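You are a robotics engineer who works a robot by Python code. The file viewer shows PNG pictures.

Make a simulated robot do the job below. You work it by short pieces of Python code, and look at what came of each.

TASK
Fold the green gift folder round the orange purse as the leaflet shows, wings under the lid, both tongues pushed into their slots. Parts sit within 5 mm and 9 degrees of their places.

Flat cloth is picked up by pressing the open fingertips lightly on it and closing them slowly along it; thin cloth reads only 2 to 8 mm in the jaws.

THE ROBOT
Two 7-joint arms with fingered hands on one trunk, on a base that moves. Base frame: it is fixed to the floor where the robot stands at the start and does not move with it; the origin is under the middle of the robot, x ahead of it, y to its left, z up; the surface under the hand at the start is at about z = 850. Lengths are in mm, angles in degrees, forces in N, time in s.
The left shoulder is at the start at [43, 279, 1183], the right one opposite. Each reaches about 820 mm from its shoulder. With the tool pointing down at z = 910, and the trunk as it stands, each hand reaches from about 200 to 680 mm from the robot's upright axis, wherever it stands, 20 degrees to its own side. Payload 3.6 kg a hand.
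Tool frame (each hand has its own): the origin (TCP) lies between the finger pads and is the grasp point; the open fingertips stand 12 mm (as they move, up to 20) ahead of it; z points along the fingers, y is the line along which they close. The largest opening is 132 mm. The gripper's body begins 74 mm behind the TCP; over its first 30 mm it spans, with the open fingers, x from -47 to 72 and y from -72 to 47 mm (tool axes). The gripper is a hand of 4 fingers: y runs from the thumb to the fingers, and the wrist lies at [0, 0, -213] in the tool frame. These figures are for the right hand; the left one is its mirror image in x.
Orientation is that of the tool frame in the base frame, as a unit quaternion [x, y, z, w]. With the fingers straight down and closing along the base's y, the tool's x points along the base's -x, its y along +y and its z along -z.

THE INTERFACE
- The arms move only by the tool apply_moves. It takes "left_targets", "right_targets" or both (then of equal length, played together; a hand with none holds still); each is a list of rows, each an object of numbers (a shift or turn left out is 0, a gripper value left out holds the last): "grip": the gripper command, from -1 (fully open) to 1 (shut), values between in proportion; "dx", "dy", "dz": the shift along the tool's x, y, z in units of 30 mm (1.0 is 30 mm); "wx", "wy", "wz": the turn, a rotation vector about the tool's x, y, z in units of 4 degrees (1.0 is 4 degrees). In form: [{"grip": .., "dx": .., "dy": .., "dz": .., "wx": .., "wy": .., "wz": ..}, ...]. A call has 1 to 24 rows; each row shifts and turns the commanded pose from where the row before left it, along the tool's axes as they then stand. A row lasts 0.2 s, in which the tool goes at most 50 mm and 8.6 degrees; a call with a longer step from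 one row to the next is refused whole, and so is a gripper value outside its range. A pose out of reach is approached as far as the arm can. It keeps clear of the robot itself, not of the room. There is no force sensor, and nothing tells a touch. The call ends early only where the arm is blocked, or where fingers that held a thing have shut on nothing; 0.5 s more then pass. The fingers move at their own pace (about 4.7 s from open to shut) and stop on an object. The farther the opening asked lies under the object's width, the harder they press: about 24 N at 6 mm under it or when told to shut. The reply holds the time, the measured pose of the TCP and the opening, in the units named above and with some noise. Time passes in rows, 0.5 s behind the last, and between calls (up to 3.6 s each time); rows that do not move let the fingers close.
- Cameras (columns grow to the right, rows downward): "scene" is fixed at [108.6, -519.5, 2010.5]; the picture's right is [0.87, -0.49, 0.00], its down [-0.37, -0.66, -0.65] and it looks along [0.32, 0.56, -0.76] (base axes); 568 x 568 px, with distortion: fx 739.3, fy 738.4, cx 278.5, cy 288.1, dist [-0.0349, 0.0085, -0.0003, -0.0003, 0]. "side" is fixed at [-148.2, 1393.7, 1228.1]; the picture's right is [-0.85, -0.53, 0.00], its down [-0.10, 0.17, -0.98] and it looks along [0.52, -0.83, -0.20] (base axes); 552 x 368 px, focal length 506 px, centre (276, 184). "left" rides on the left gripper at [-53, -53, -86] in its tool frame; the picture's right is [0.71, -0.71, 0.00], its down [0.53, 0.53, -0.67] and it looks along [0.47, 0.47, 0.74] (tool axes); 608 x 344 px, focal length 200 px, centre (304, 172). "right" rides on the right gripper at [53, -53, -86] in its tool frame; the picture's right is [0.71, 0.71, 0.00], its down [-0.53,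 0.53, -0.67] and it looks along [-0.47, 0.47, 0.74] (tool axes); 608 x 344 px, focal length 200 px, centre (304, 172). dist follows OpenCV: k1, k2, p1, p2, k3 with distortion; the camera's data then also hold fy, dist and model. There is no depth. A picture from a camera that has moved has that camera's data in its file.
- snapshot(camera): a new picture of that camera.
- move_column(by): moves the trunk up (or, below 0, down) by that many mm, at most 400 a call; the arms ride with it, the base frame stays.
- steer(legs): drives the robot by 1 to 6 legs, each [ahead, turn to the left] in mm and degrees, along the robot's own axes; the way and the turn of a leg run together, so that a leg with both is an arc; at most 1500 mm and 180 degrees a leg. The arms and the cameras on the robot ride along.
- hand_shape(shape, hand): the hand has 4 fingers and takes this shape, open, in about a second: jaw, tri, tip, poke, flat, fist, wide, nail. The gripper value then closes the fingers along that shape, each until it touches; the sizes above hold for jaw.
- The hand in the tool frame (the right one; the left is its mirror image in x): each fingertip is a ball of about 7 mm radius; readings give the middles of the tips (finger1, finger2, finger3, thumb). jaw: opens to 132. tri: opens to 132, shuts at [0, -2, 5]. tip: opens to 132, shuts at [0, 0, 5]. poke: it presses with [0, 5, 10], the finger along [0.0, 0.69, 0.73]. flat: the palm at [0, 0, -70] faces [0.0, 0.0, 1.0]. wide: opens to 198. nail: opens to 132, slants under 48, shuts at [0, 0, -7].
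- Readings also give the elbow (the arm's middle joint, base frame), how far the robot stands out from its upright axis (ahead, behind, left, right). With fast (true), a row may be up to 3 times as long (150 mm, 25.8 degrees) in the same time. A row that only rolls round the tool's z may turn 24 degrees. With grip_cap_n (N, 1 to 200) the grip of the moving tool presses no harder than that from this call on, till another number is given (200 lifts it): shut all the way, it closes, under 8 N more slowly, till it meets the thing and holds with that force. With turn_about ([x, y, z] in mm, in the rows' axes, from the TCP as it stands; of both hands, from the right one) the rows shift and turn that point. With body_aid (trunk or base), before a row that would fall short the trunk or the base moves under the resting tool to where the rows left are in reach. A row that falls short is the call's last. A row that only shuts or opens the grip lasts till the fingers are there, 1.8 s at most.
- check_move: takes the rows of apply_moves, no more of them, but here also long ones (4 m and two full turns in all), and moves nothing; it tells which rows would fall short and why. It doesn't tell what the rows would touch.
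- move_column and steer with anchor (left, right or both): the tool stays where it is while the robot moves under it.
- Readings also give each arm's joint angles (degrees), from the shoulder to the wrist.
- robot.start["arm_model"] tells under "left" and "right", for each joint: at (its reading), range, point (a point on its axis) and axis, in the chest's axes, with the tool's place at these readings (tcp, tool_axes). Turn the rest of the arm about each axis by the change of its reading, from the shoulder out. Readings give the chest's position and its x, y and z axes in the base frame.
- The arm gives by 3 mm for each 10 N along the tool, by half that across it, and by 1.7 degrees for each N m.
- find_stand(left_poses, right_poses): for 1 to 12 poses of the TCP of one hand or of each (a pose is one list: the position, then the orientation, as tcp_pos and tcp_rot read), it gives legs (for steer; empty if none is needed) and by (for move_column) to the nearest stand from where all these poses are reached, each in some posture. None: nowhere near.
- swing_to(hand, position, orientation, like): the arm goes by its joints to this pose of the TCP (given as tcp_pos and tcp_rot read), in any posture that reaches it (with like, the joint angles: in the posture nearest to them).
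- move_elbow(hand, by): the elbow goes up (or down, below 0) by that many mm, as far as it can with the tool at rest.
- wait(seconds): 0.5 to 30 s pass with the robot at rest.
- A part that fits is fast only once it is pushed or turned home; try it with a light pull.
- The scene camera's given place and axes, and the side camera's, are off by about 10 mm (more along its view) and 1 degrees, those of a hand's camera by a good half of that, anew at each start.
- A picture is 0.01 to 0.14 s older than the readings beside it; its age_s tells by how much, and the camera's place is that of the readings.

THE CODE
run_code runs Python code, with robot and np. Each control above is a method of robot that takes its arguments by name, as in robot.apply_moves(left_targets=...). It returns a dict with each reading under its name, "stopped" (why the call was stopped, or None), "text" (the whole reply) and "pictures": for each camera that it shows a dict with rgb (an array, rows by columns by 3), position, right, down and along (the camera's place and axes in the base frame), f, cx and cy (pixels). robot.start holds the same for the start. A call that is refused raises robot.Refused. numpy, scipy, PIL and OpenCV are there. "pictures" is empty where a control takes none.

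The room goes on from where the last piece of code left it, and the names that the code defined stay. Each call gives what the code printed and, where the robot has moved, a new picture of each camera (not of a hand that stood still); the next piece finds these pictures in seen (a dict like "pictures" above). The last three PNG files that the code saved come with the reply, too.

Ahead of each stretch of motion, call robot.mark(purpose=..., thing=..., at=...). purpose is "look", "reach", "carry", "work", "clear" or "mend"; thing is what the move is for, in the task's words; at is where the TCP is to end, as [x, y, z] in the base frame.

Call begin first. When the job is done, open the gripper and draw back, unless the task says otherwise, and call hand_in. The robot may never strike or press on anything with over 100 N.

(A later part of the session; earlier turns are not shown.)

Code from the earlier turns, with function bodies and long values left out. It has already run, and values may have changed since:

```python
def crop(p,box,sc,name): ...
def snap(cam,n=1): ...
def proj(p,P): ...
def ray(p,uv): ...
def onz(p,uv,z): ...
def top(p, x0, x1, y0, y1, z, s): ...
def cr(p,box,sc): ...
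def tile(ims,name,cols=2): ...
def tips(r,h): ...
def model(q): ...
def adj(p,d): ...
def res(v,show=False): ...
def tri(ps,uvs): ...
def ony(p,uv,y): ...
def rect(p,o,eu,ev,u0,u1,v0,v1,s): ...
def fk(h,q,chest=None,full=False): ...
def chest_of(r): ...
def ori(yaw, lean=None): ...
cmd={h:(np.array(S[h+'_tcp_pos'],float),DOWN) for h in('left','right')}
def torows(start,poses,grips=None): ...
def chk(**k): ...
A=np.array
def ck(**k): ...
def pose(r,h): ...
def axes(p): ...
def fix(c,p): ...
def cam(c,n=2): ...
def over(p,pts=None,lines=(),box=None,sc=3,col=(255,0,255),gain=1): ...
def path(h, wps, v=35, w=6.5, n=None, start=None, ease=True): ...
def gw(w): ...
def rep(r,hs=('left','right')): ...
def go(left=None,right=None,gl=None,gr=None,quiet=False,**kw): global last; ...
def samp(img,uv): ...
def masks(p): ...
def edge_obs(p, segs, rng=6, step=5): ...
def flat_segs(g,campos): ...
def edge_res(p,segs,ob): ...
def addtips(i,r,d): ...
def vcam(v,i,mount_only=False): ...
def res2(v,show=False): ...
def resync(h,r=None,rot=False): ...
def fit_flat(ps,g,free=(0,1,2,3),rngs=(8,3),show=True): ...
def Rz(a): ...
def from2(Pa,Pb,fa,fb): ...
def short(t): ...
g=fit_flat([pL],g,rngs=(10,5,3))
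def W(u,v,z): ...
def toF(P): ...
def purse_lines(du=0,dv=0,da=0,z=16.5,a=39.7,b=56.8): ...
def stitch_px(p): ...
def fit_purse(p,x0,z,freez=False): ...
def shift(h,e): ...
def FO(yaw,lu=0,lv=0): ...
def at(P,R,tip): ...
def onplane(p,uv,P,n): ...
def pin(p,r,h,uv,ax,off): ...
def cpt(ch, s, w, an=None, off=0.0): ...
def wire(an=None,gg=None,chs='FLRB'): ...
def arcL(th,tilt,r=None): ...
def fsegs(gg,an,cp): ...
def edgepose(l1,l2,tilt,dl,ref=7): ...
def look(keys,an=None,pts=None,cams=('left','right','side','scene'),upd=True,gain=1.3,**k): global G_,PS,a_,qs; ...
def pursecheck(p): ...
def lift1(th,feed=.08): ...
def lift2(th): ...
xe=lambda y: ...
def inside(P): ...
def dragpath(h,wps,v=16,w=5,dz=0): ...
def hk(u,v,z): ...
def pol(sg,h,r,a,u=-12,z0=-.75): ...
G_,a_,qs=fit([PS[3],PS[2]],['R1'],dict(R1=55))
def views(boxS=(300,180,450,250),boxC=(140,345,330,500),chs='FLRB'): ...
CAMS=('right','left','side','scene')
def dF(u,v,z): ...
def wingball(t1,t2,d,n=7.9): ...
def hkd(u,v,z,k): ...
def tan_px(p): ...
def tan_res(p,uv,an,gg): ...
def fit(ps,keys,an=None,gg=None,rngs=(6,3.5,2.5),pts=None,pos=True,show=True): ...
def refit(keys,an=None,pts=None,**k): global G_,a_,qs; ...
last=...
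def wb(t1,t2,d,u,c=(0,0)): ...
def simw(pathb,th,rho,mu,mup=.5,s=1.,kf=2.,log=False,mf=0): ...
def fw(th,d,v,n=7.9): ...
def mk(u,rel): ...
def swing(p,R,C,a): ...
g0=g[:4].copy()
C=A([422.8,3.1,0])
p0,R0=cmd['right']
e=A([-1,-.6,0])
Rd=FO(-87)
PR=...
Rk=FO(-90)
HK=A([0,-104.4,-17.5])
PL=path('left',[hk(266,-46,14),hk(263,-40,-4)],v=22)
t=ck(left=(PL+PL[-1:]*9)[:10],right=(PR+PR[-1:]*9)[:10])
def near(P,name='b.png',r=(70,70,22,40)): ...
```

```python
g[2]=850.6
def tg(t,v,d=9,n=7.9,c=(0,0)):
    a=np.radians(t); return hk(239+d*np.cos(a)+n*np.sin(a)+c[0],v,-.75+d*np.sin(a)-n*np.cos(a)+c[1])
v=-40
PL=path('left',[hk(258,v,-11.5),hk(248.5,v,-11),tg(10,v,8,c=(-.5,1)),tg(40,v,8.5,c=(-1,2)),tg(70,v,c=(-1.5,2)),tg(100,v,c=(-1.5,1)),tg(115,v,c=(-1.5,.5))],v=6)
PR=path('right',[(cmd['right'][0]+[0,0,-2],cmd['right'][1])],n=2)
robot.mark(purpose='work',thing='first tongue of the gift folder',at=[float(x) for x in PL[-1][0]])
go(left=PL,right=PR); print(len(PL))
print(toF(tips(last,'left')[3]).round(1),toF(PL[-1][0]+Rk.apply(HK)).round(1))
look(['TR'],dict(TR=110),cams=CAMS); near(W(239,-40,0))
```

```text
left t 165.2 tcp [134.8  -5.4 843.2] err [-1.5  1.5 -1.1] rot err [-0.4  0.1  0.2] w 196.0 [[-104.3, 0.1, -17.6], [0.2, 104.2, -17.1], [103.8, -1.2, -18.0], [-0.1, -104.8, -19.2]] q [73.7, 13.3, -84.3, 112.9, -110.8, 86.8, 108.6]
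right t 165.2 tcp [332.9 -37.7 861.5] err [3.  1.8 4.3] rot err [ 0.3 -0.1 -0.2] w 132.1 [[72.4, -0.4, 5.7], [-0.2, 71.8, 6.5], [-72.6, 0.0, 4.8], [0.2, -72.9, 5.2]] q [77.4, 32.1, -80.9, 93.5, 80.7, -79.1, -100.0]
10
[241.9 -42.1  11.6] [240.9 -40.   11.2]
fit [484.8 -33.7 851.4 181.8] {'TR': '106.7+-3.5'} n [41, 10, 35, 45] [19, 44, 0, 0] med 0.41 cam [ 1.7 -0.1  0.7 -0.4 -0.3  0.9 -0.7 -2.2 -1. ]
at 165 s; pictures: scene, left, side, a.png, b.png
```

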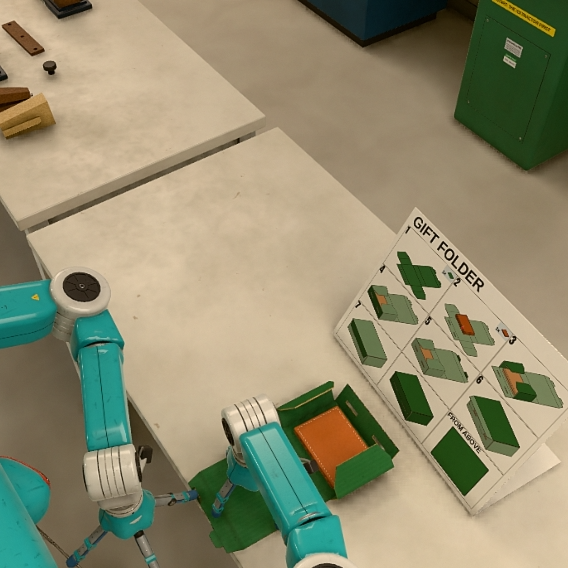

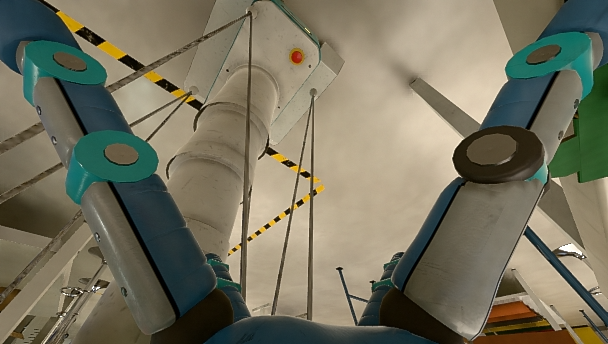

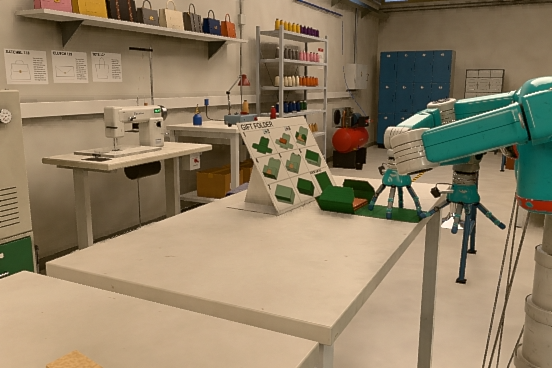

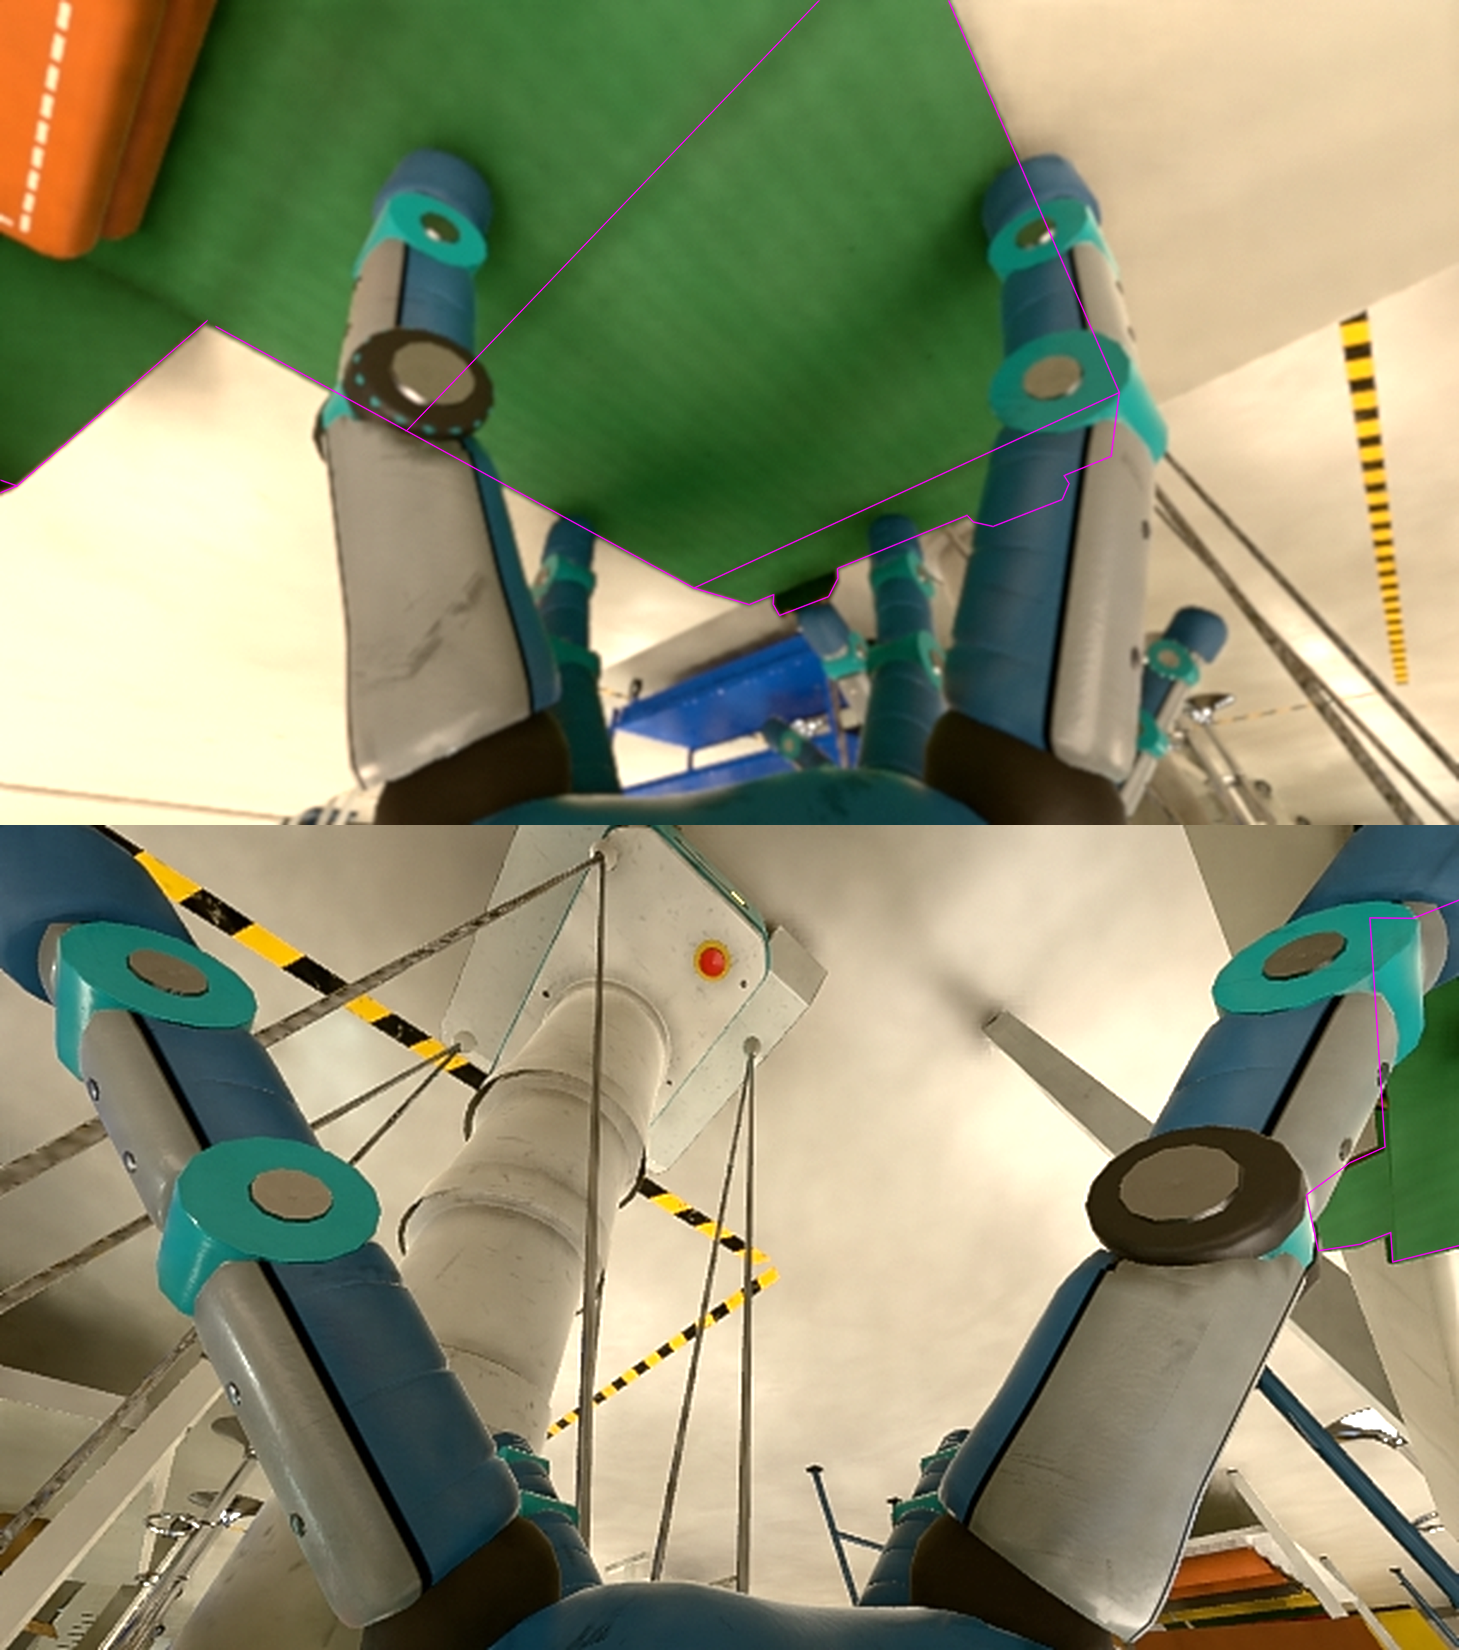

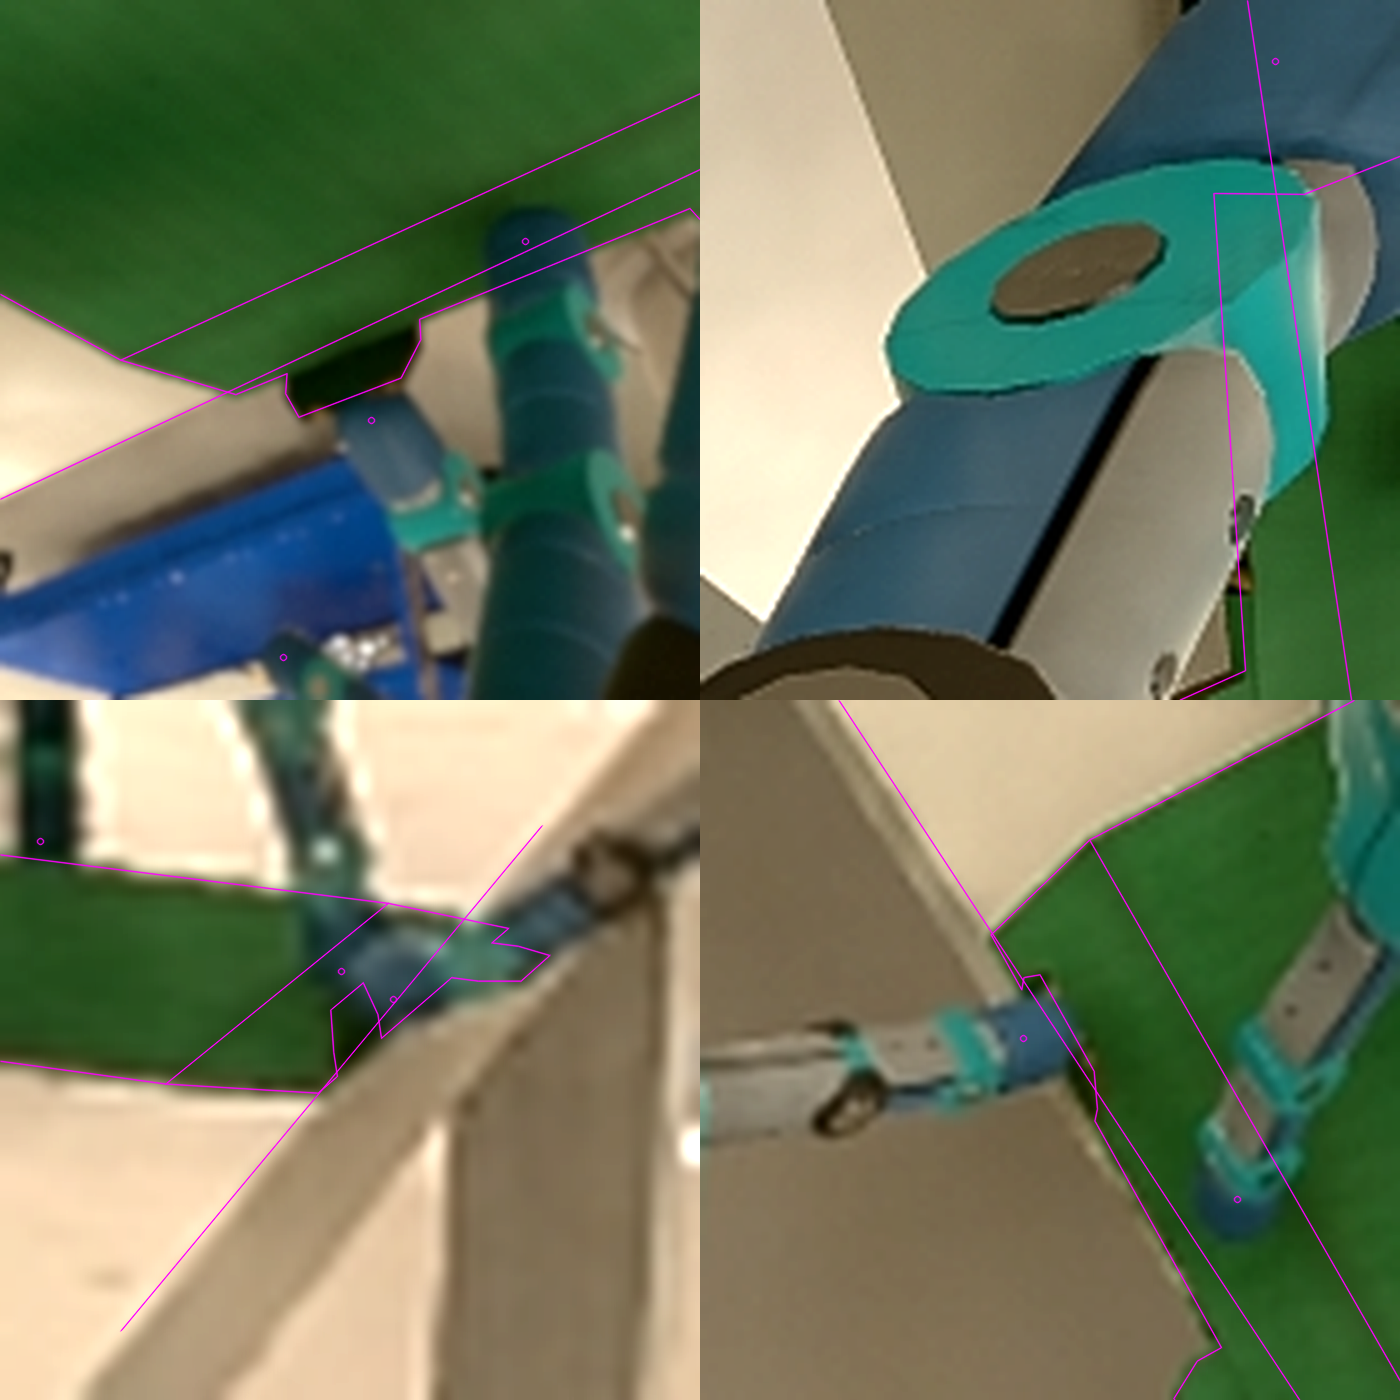

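```python
g[2]=850.6
PL=path('left',[tg(135,v,8,c=(-1.5,-1.2)),tg(160,v,8,c=(-1.2,-2)),tg(180,v,8,c=(-.5,-2.5))],v=4); PL+=PL[-1:]*2
robot.mark(purpose='work',thing='first tongue of the gift folder',at=[float(x) for x in PL[-1][0]])
go(left=PL)
print(toF(tips(last,'left')[3]).round(1),toF(PL[-1][0]+Rk.apply(HK)).round(1))
look(['TR'],dict(TR=170),cams=CAMS); near(W(239,-40,0))
```

```text
left t 166.9 tcp [149.5  -4.9 838.8] err [0.6 0.5 1. ] rot err [-0.1 -0.6  0.2] w 196.0 [[-104.3, 0.1, -17.6], [0.2, 104.2, -17.1], [103.8, -1.2, -18.0], [-0.1, -104.8, -19.2]] q [73.6, 13.9, -84.7, 110.8, -111.4, 85.9, 106.3]
[229.7 -40.9   8.4] [230.5 -40.    4.6]
fit [484.  -33.1 851.  181.8] {'TR': '170.0+-20.0'} n [40, 11, 34, 43] [26, 0, 0, 0] med 0.35 cam [-2.3 -0.1 -0.5 -0.5 -0.2  0.4 -1.6 -1.8 -1.2]
at 167 s; pictures: scene, left, side, a.png, b.png
```

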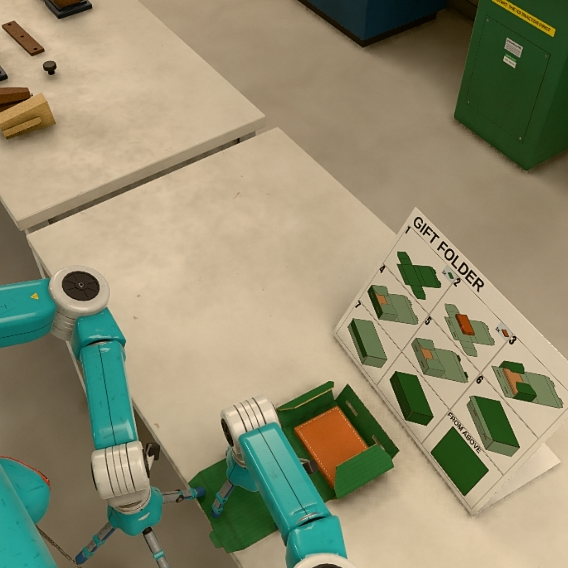

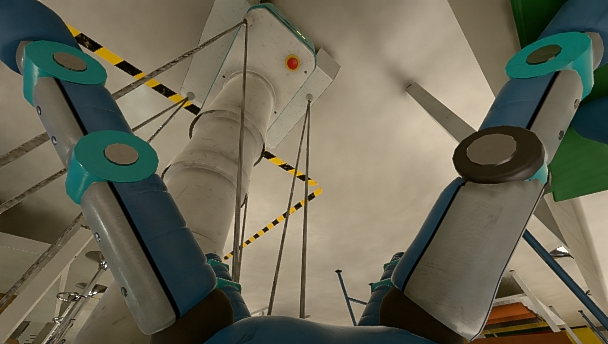

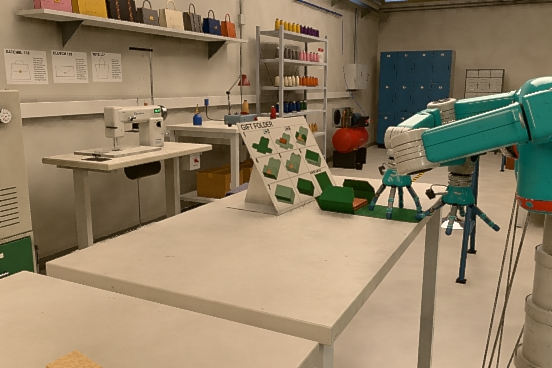

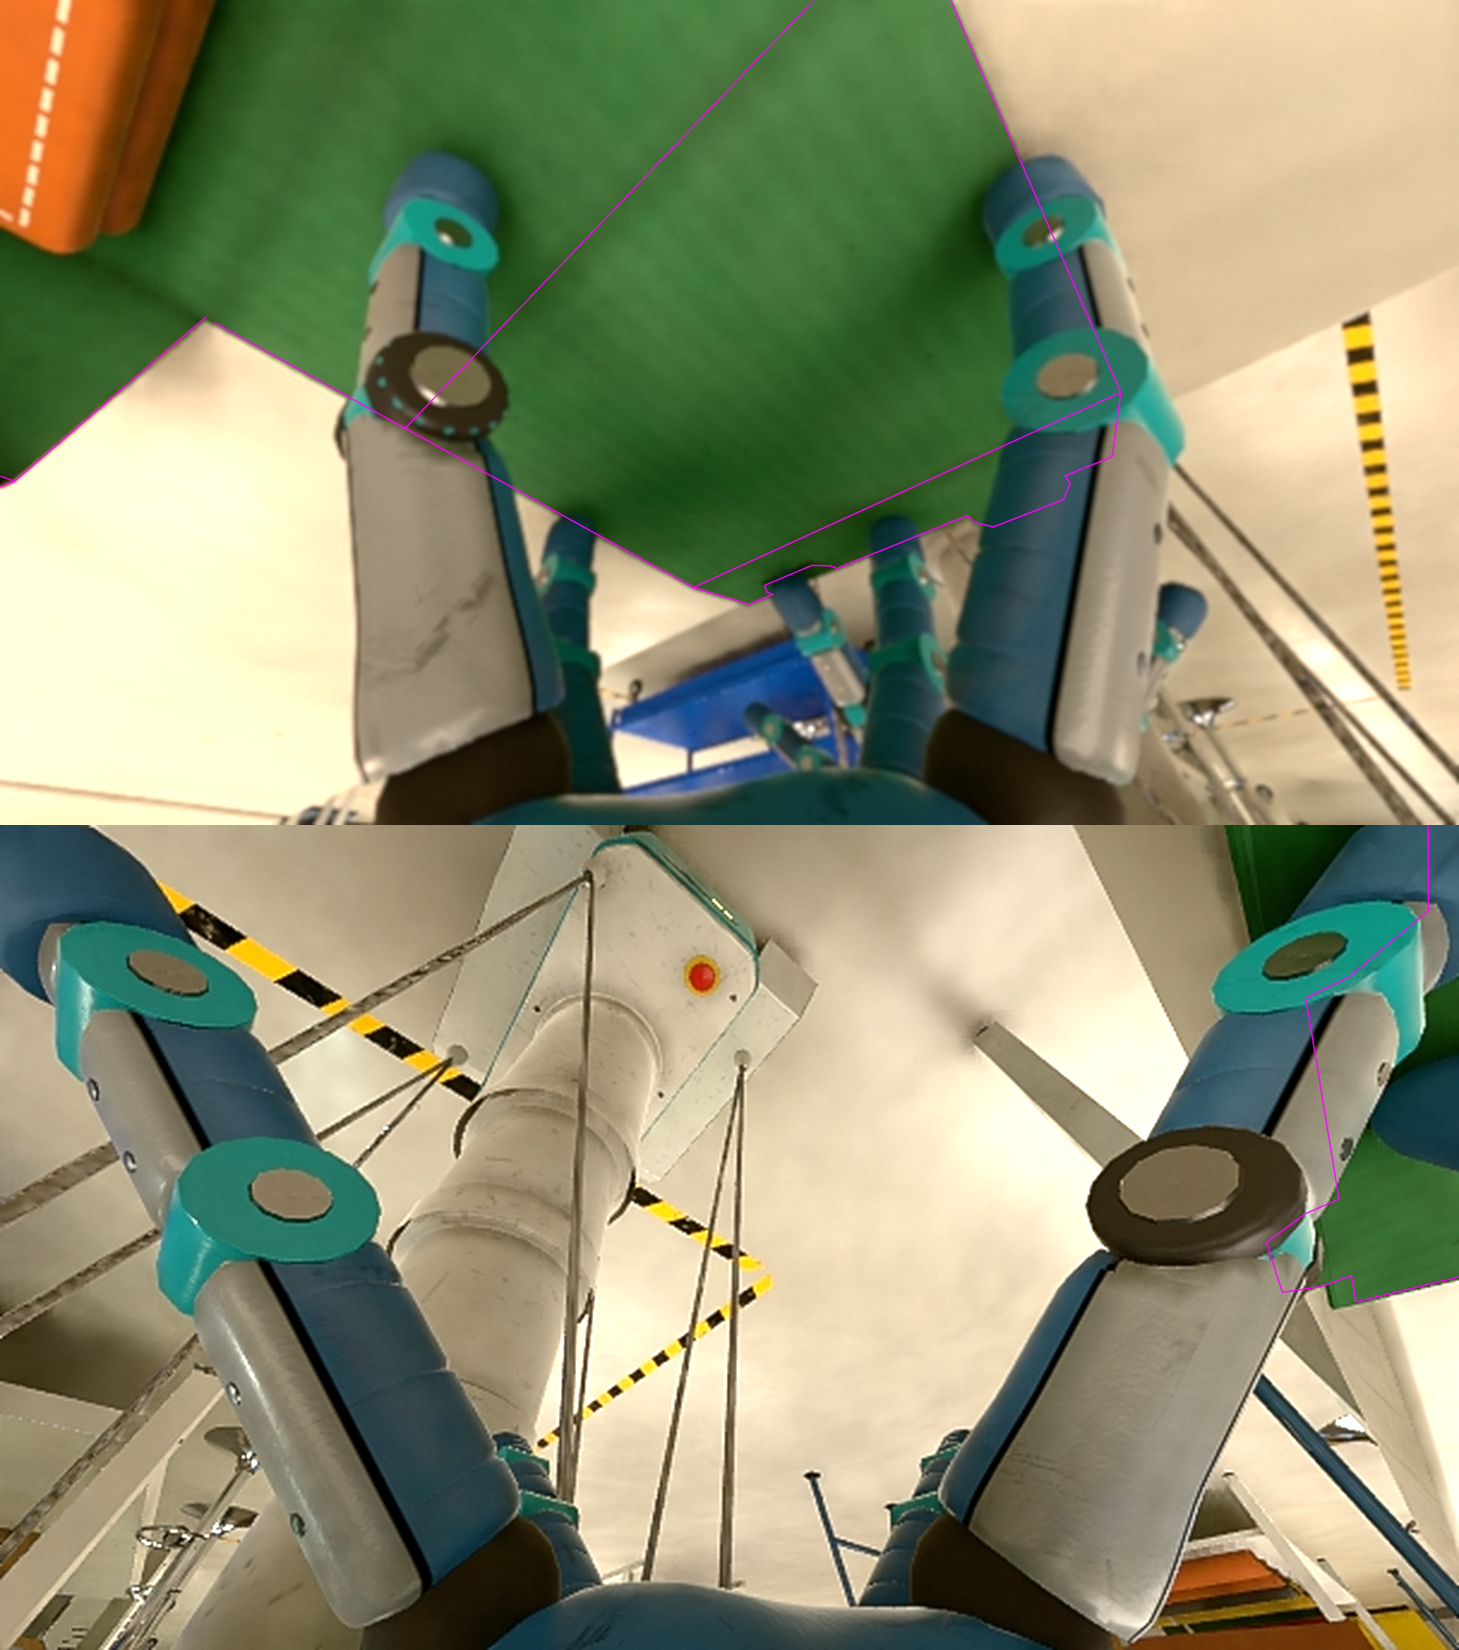

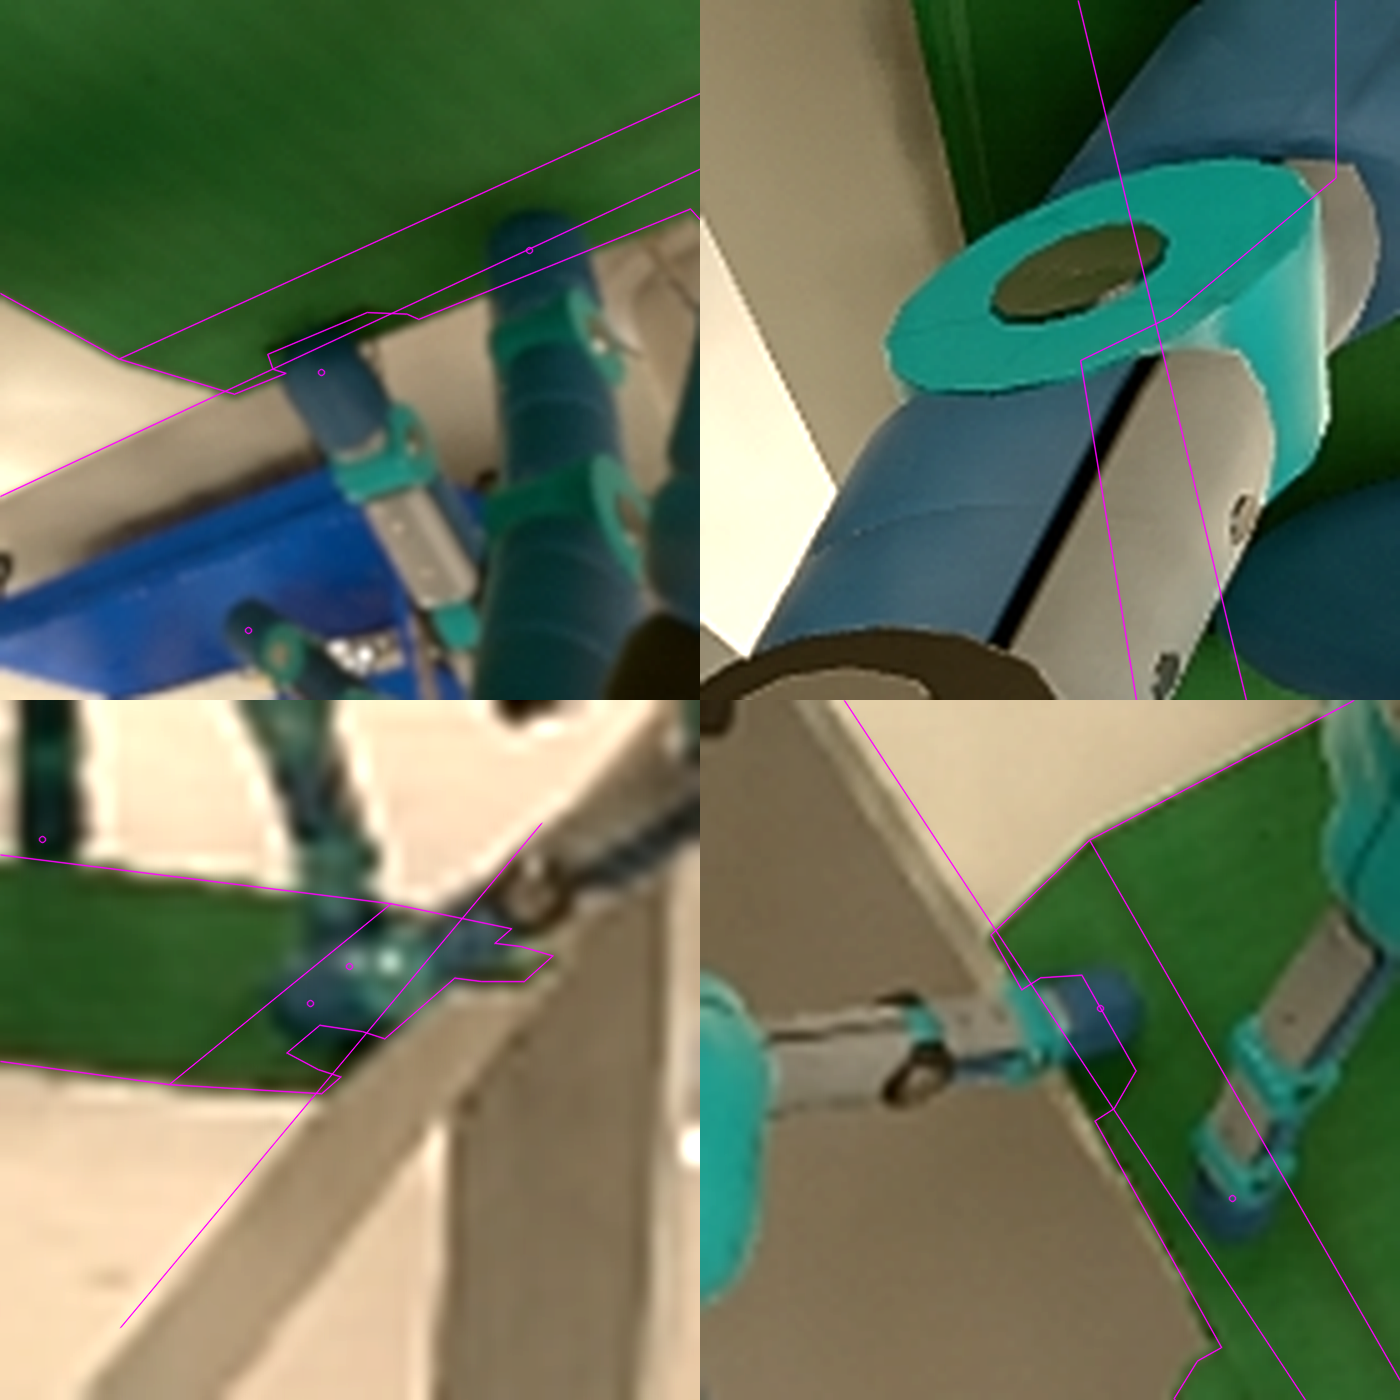

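```python
g[:4]=[484.6,-33.5,850.6,181.8]
P1=path('left',[tg(180,v,8,c=(.5,-4))],n=1); P1+=P1[-1:]*3
P2=path('left',[hk(234,v,12),hk(243,v,16),hk(256,v+6,14)],v=8,start=P1[-1],ease=False)
P2+=path('left',[hk(263,0,8),hk(263,32,0),hk(262,40,-5)],v=20,start=P2[-1],ease=False)
t=ck(left=P1+P2); assert t.startswith('every'),t
robot.mark(purpose='reach',thing='second tongue of the gift folder',at=[float(x) for x in P2[-1][0]])
go(left=P1+P2)
look(['TR'],dict(TR=90),cams=CAMS); print(toF(tips(last,'left')[3]).round(1)); near(W(239,-40,0))
```

```text
left t 170.0 tcp [121.6 -85.2 826.9] err [ 1.9  0.9 -1.2] rot err [ 0.1 -0.1  0.1] w 196.0 [[-104.3, 0.1, -17.6], [0.2, 104.2, -17.1], [103.8, -1.2, -18.0], [1.1, -102.7, -17.0]] q [75.0, -1.9, -85.8, 98.1, -111.4, 85.9, 109.6]
fit [483.7 -33.2 851.  181.8] {'TR': '94.5+-3.2'} n [40, 0, 37, 44] [61, 0, 0, 0] med 0.39 cam [-0.  -0.   0.  -0.6 -0.3  0.5 -1.7 -1.8 -1.3]
[260.9  40.6  -6.9]
at 170 s; pictures: scene, left, side, a.png, b.png
```

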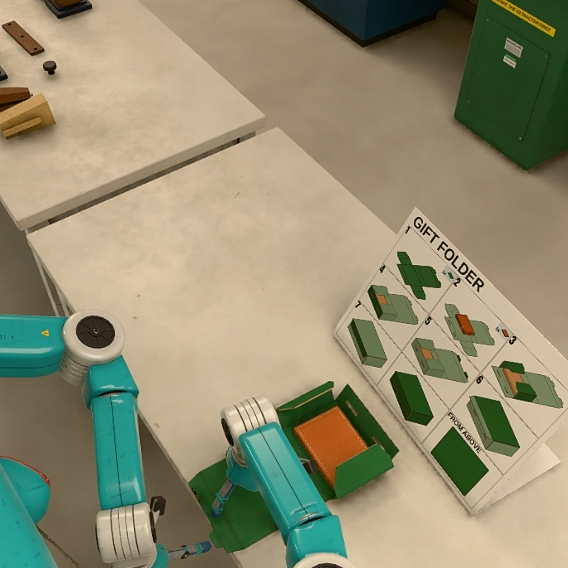

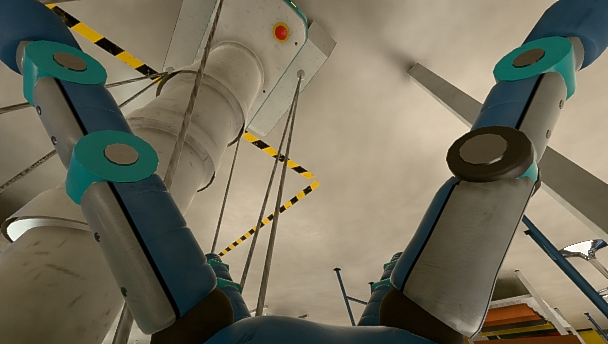

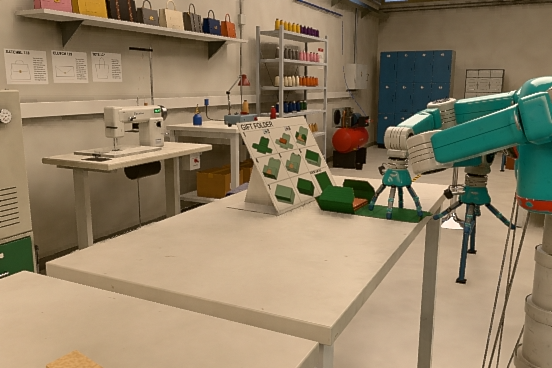

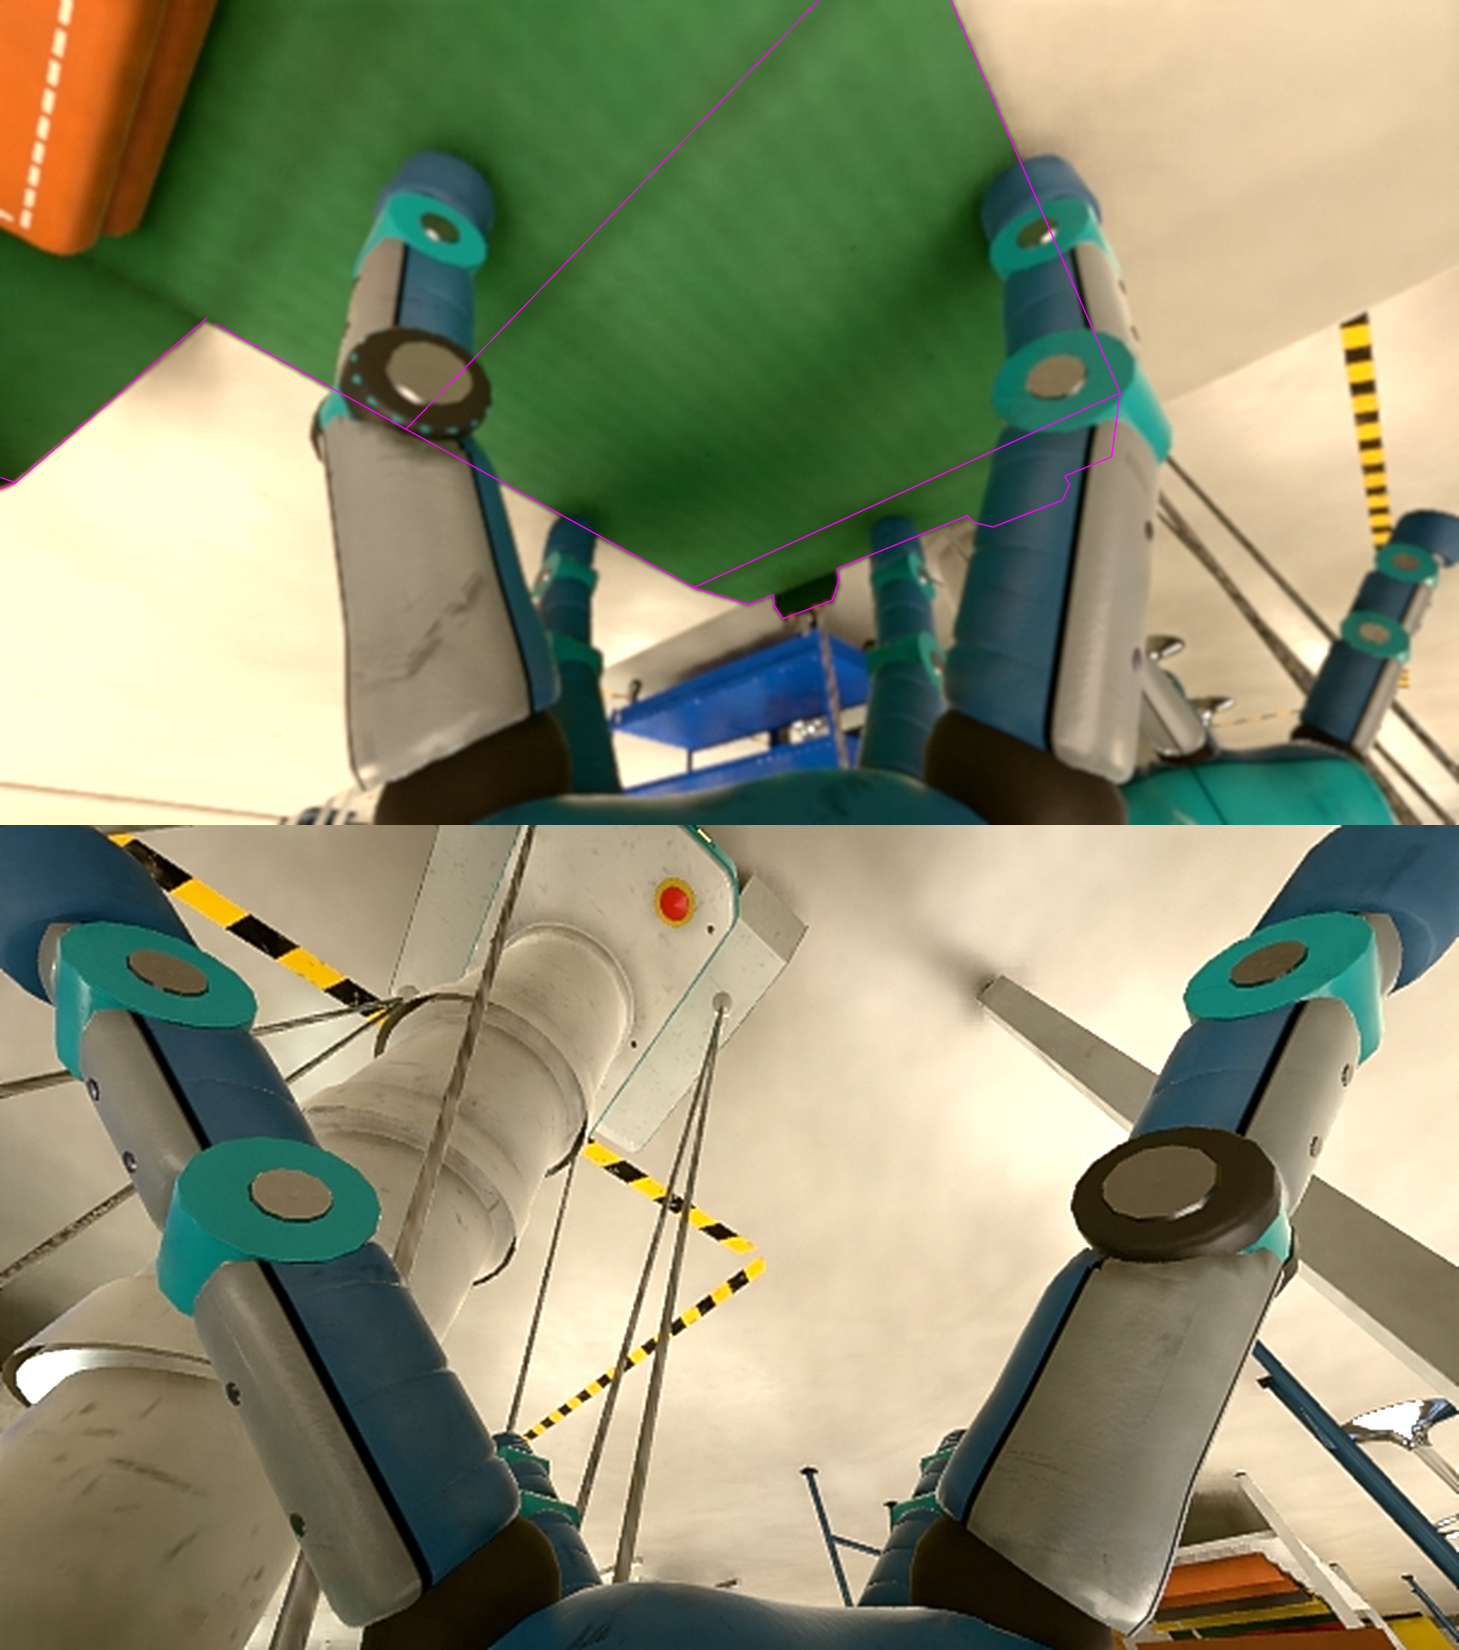

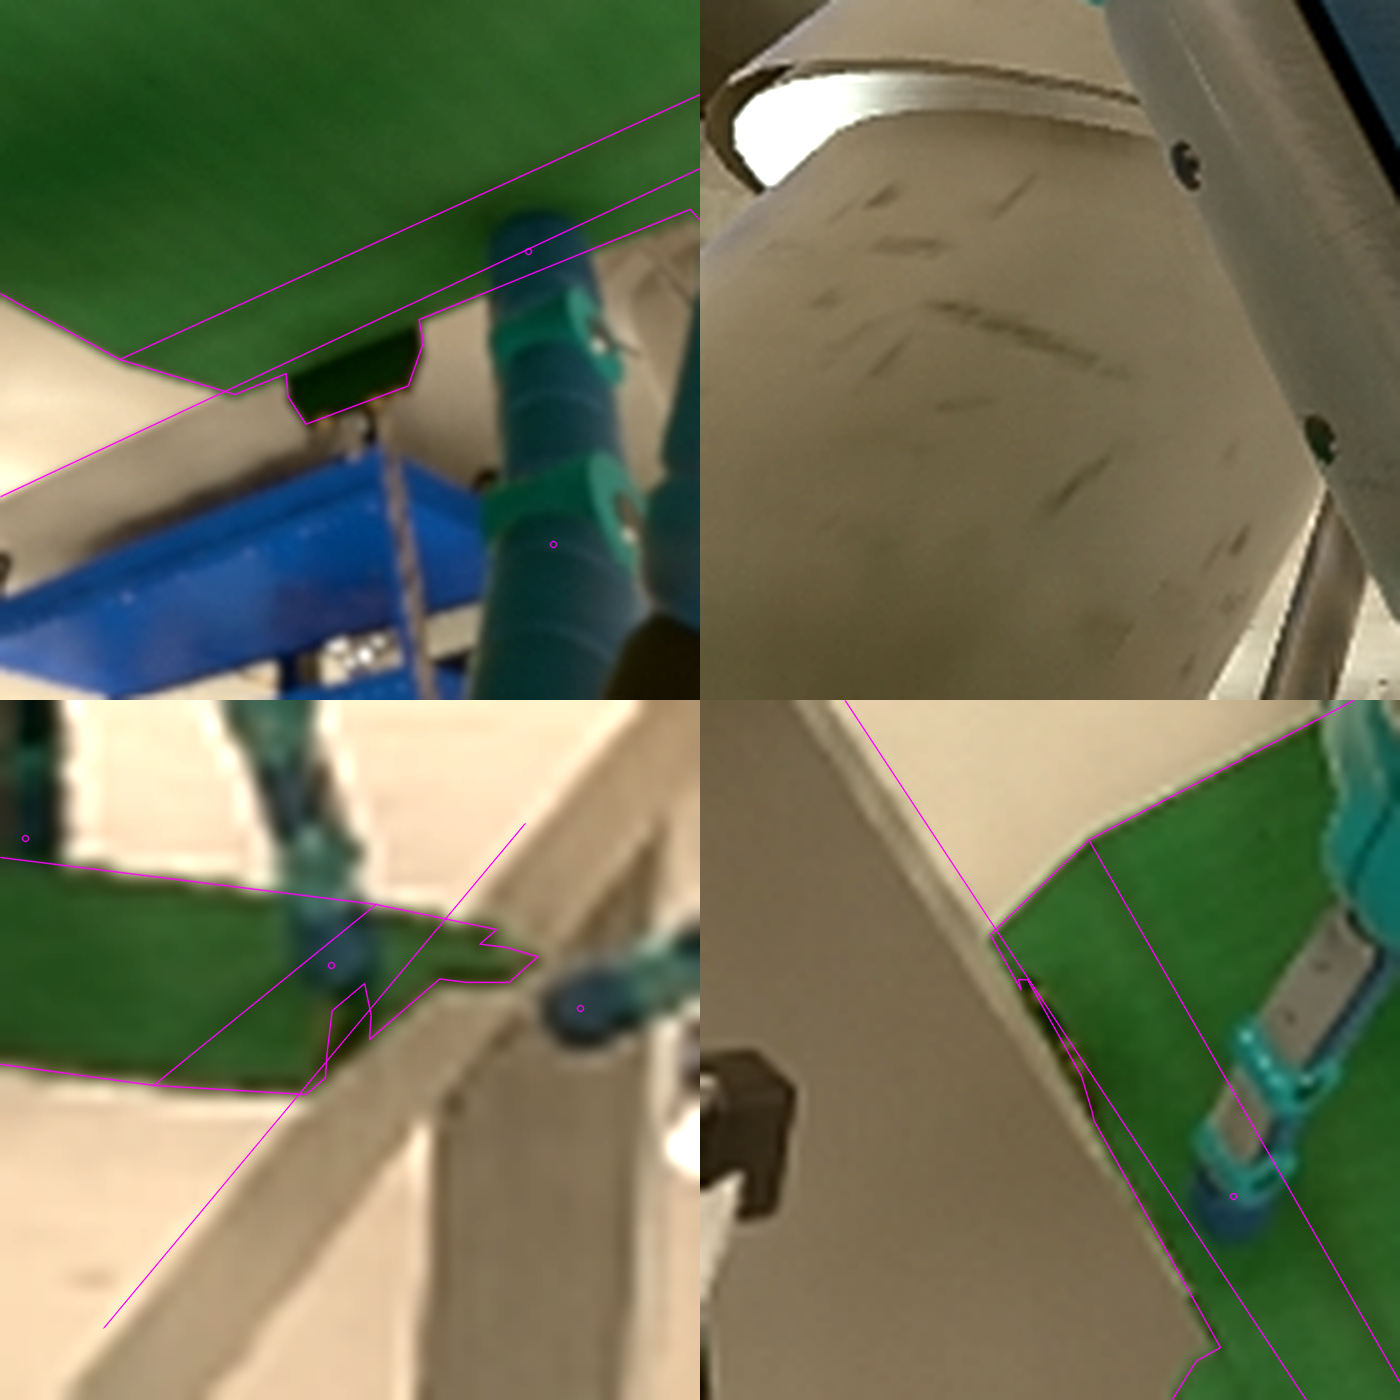

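```python
g[:4]=[484.3,-33.4,850.6,181.8]; v=40
PL=path('left',[hk(258,v,-11.5),hk(248.5,v,-11),tg(10,v,8,c=(-.5,1)),tg(40,v,8.5,c=(-1,2)),tg(70,v,c=(-1.5,1.8)),tg(100,v,c=(-1.5,.7)),tg(115,v,c=(-1.5,0))],v=6)
robot.mark(purpose='work',thing='second tongue of the gift folder',at=[float(x) for x in tg(180,v,8)[0]])
go(left=PL)
look(['TL'],dict(TL=107),cams=CAMS); print(toF(tips(last,'left')[3]).round(1)); g[2]=850.6
PL=path('left',[tg(135,v,8,c=(-1.5,-1.2)),tg(160,v,8,c=(-1,-2)),tg(180,v,8,c=(0,-3.2))],v=4); PL+=PL[-1:]*3
go(left=PL)
print(toF(tips(last,'left')[3]).round(1),toF(PL[-1][0]+Rk.apply(HK)).round(1))
look(['TR'],dict(TL=175),cams=CAMS); near(W(239,40,0)); print(toF(tips(last,'left')[3]).round(1))
```

```text
left t 172.3 tcp [138.7 -84.3 844.2] err [-1.8  1.1  0.4] rot err [-0.  -0.   0.1] w 195.3 [[-104.3, 0.1, -17.6], [0.2, 104.2, -17.1], [103.8, -1.2, -18.0], [-0.2, -105.3, -19.0]] q [76.8, -0.5, -83.1, 97.1, -109.0, 86.7, 106.8]
fit [484.2 -32.6 852.  181.8] {'TL': '106.3+-19.9'} n [43, 0, 36, 44] [73, 1, 0, 0] med 0.38 cam [ 0.   0.1 -0.1 -0.5 -0.4  1.2 -1.2 -1.2 -0.8]
[241.7  39.1  11.2]
left t 174.2 tcp [151.2 -81.9 837.7] err [0.9 2.6 0.7] rot err [ 0.  -0.6 -0. ] w 195.9 [[-104.3, 0.1, -17.6], [0.2, 104.2, -17.1], [103.8, -1.2, -18.0], [-0.2, -105.3, -19.0]] q [76.7, -0.2, -83.7, 95.5, -109.8, 85.8, 105.2]
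[229.3  37.3   7.3] [231.   40.    3.9]
fit [484.1 -32.5 851.9 181.8] {'TR': '93.6+-3.3'} n [39, 2, 35, 45] [57, 0, 0, 0] med 0.38 cam [ 0.   0.1 -0.1 -0.5 -0.4  1.1 -1.3 -1.1 -0.8]
[229.3  37.4   6. ]
at 174 s; pictures: scene, left, side, a.png, b.png
```

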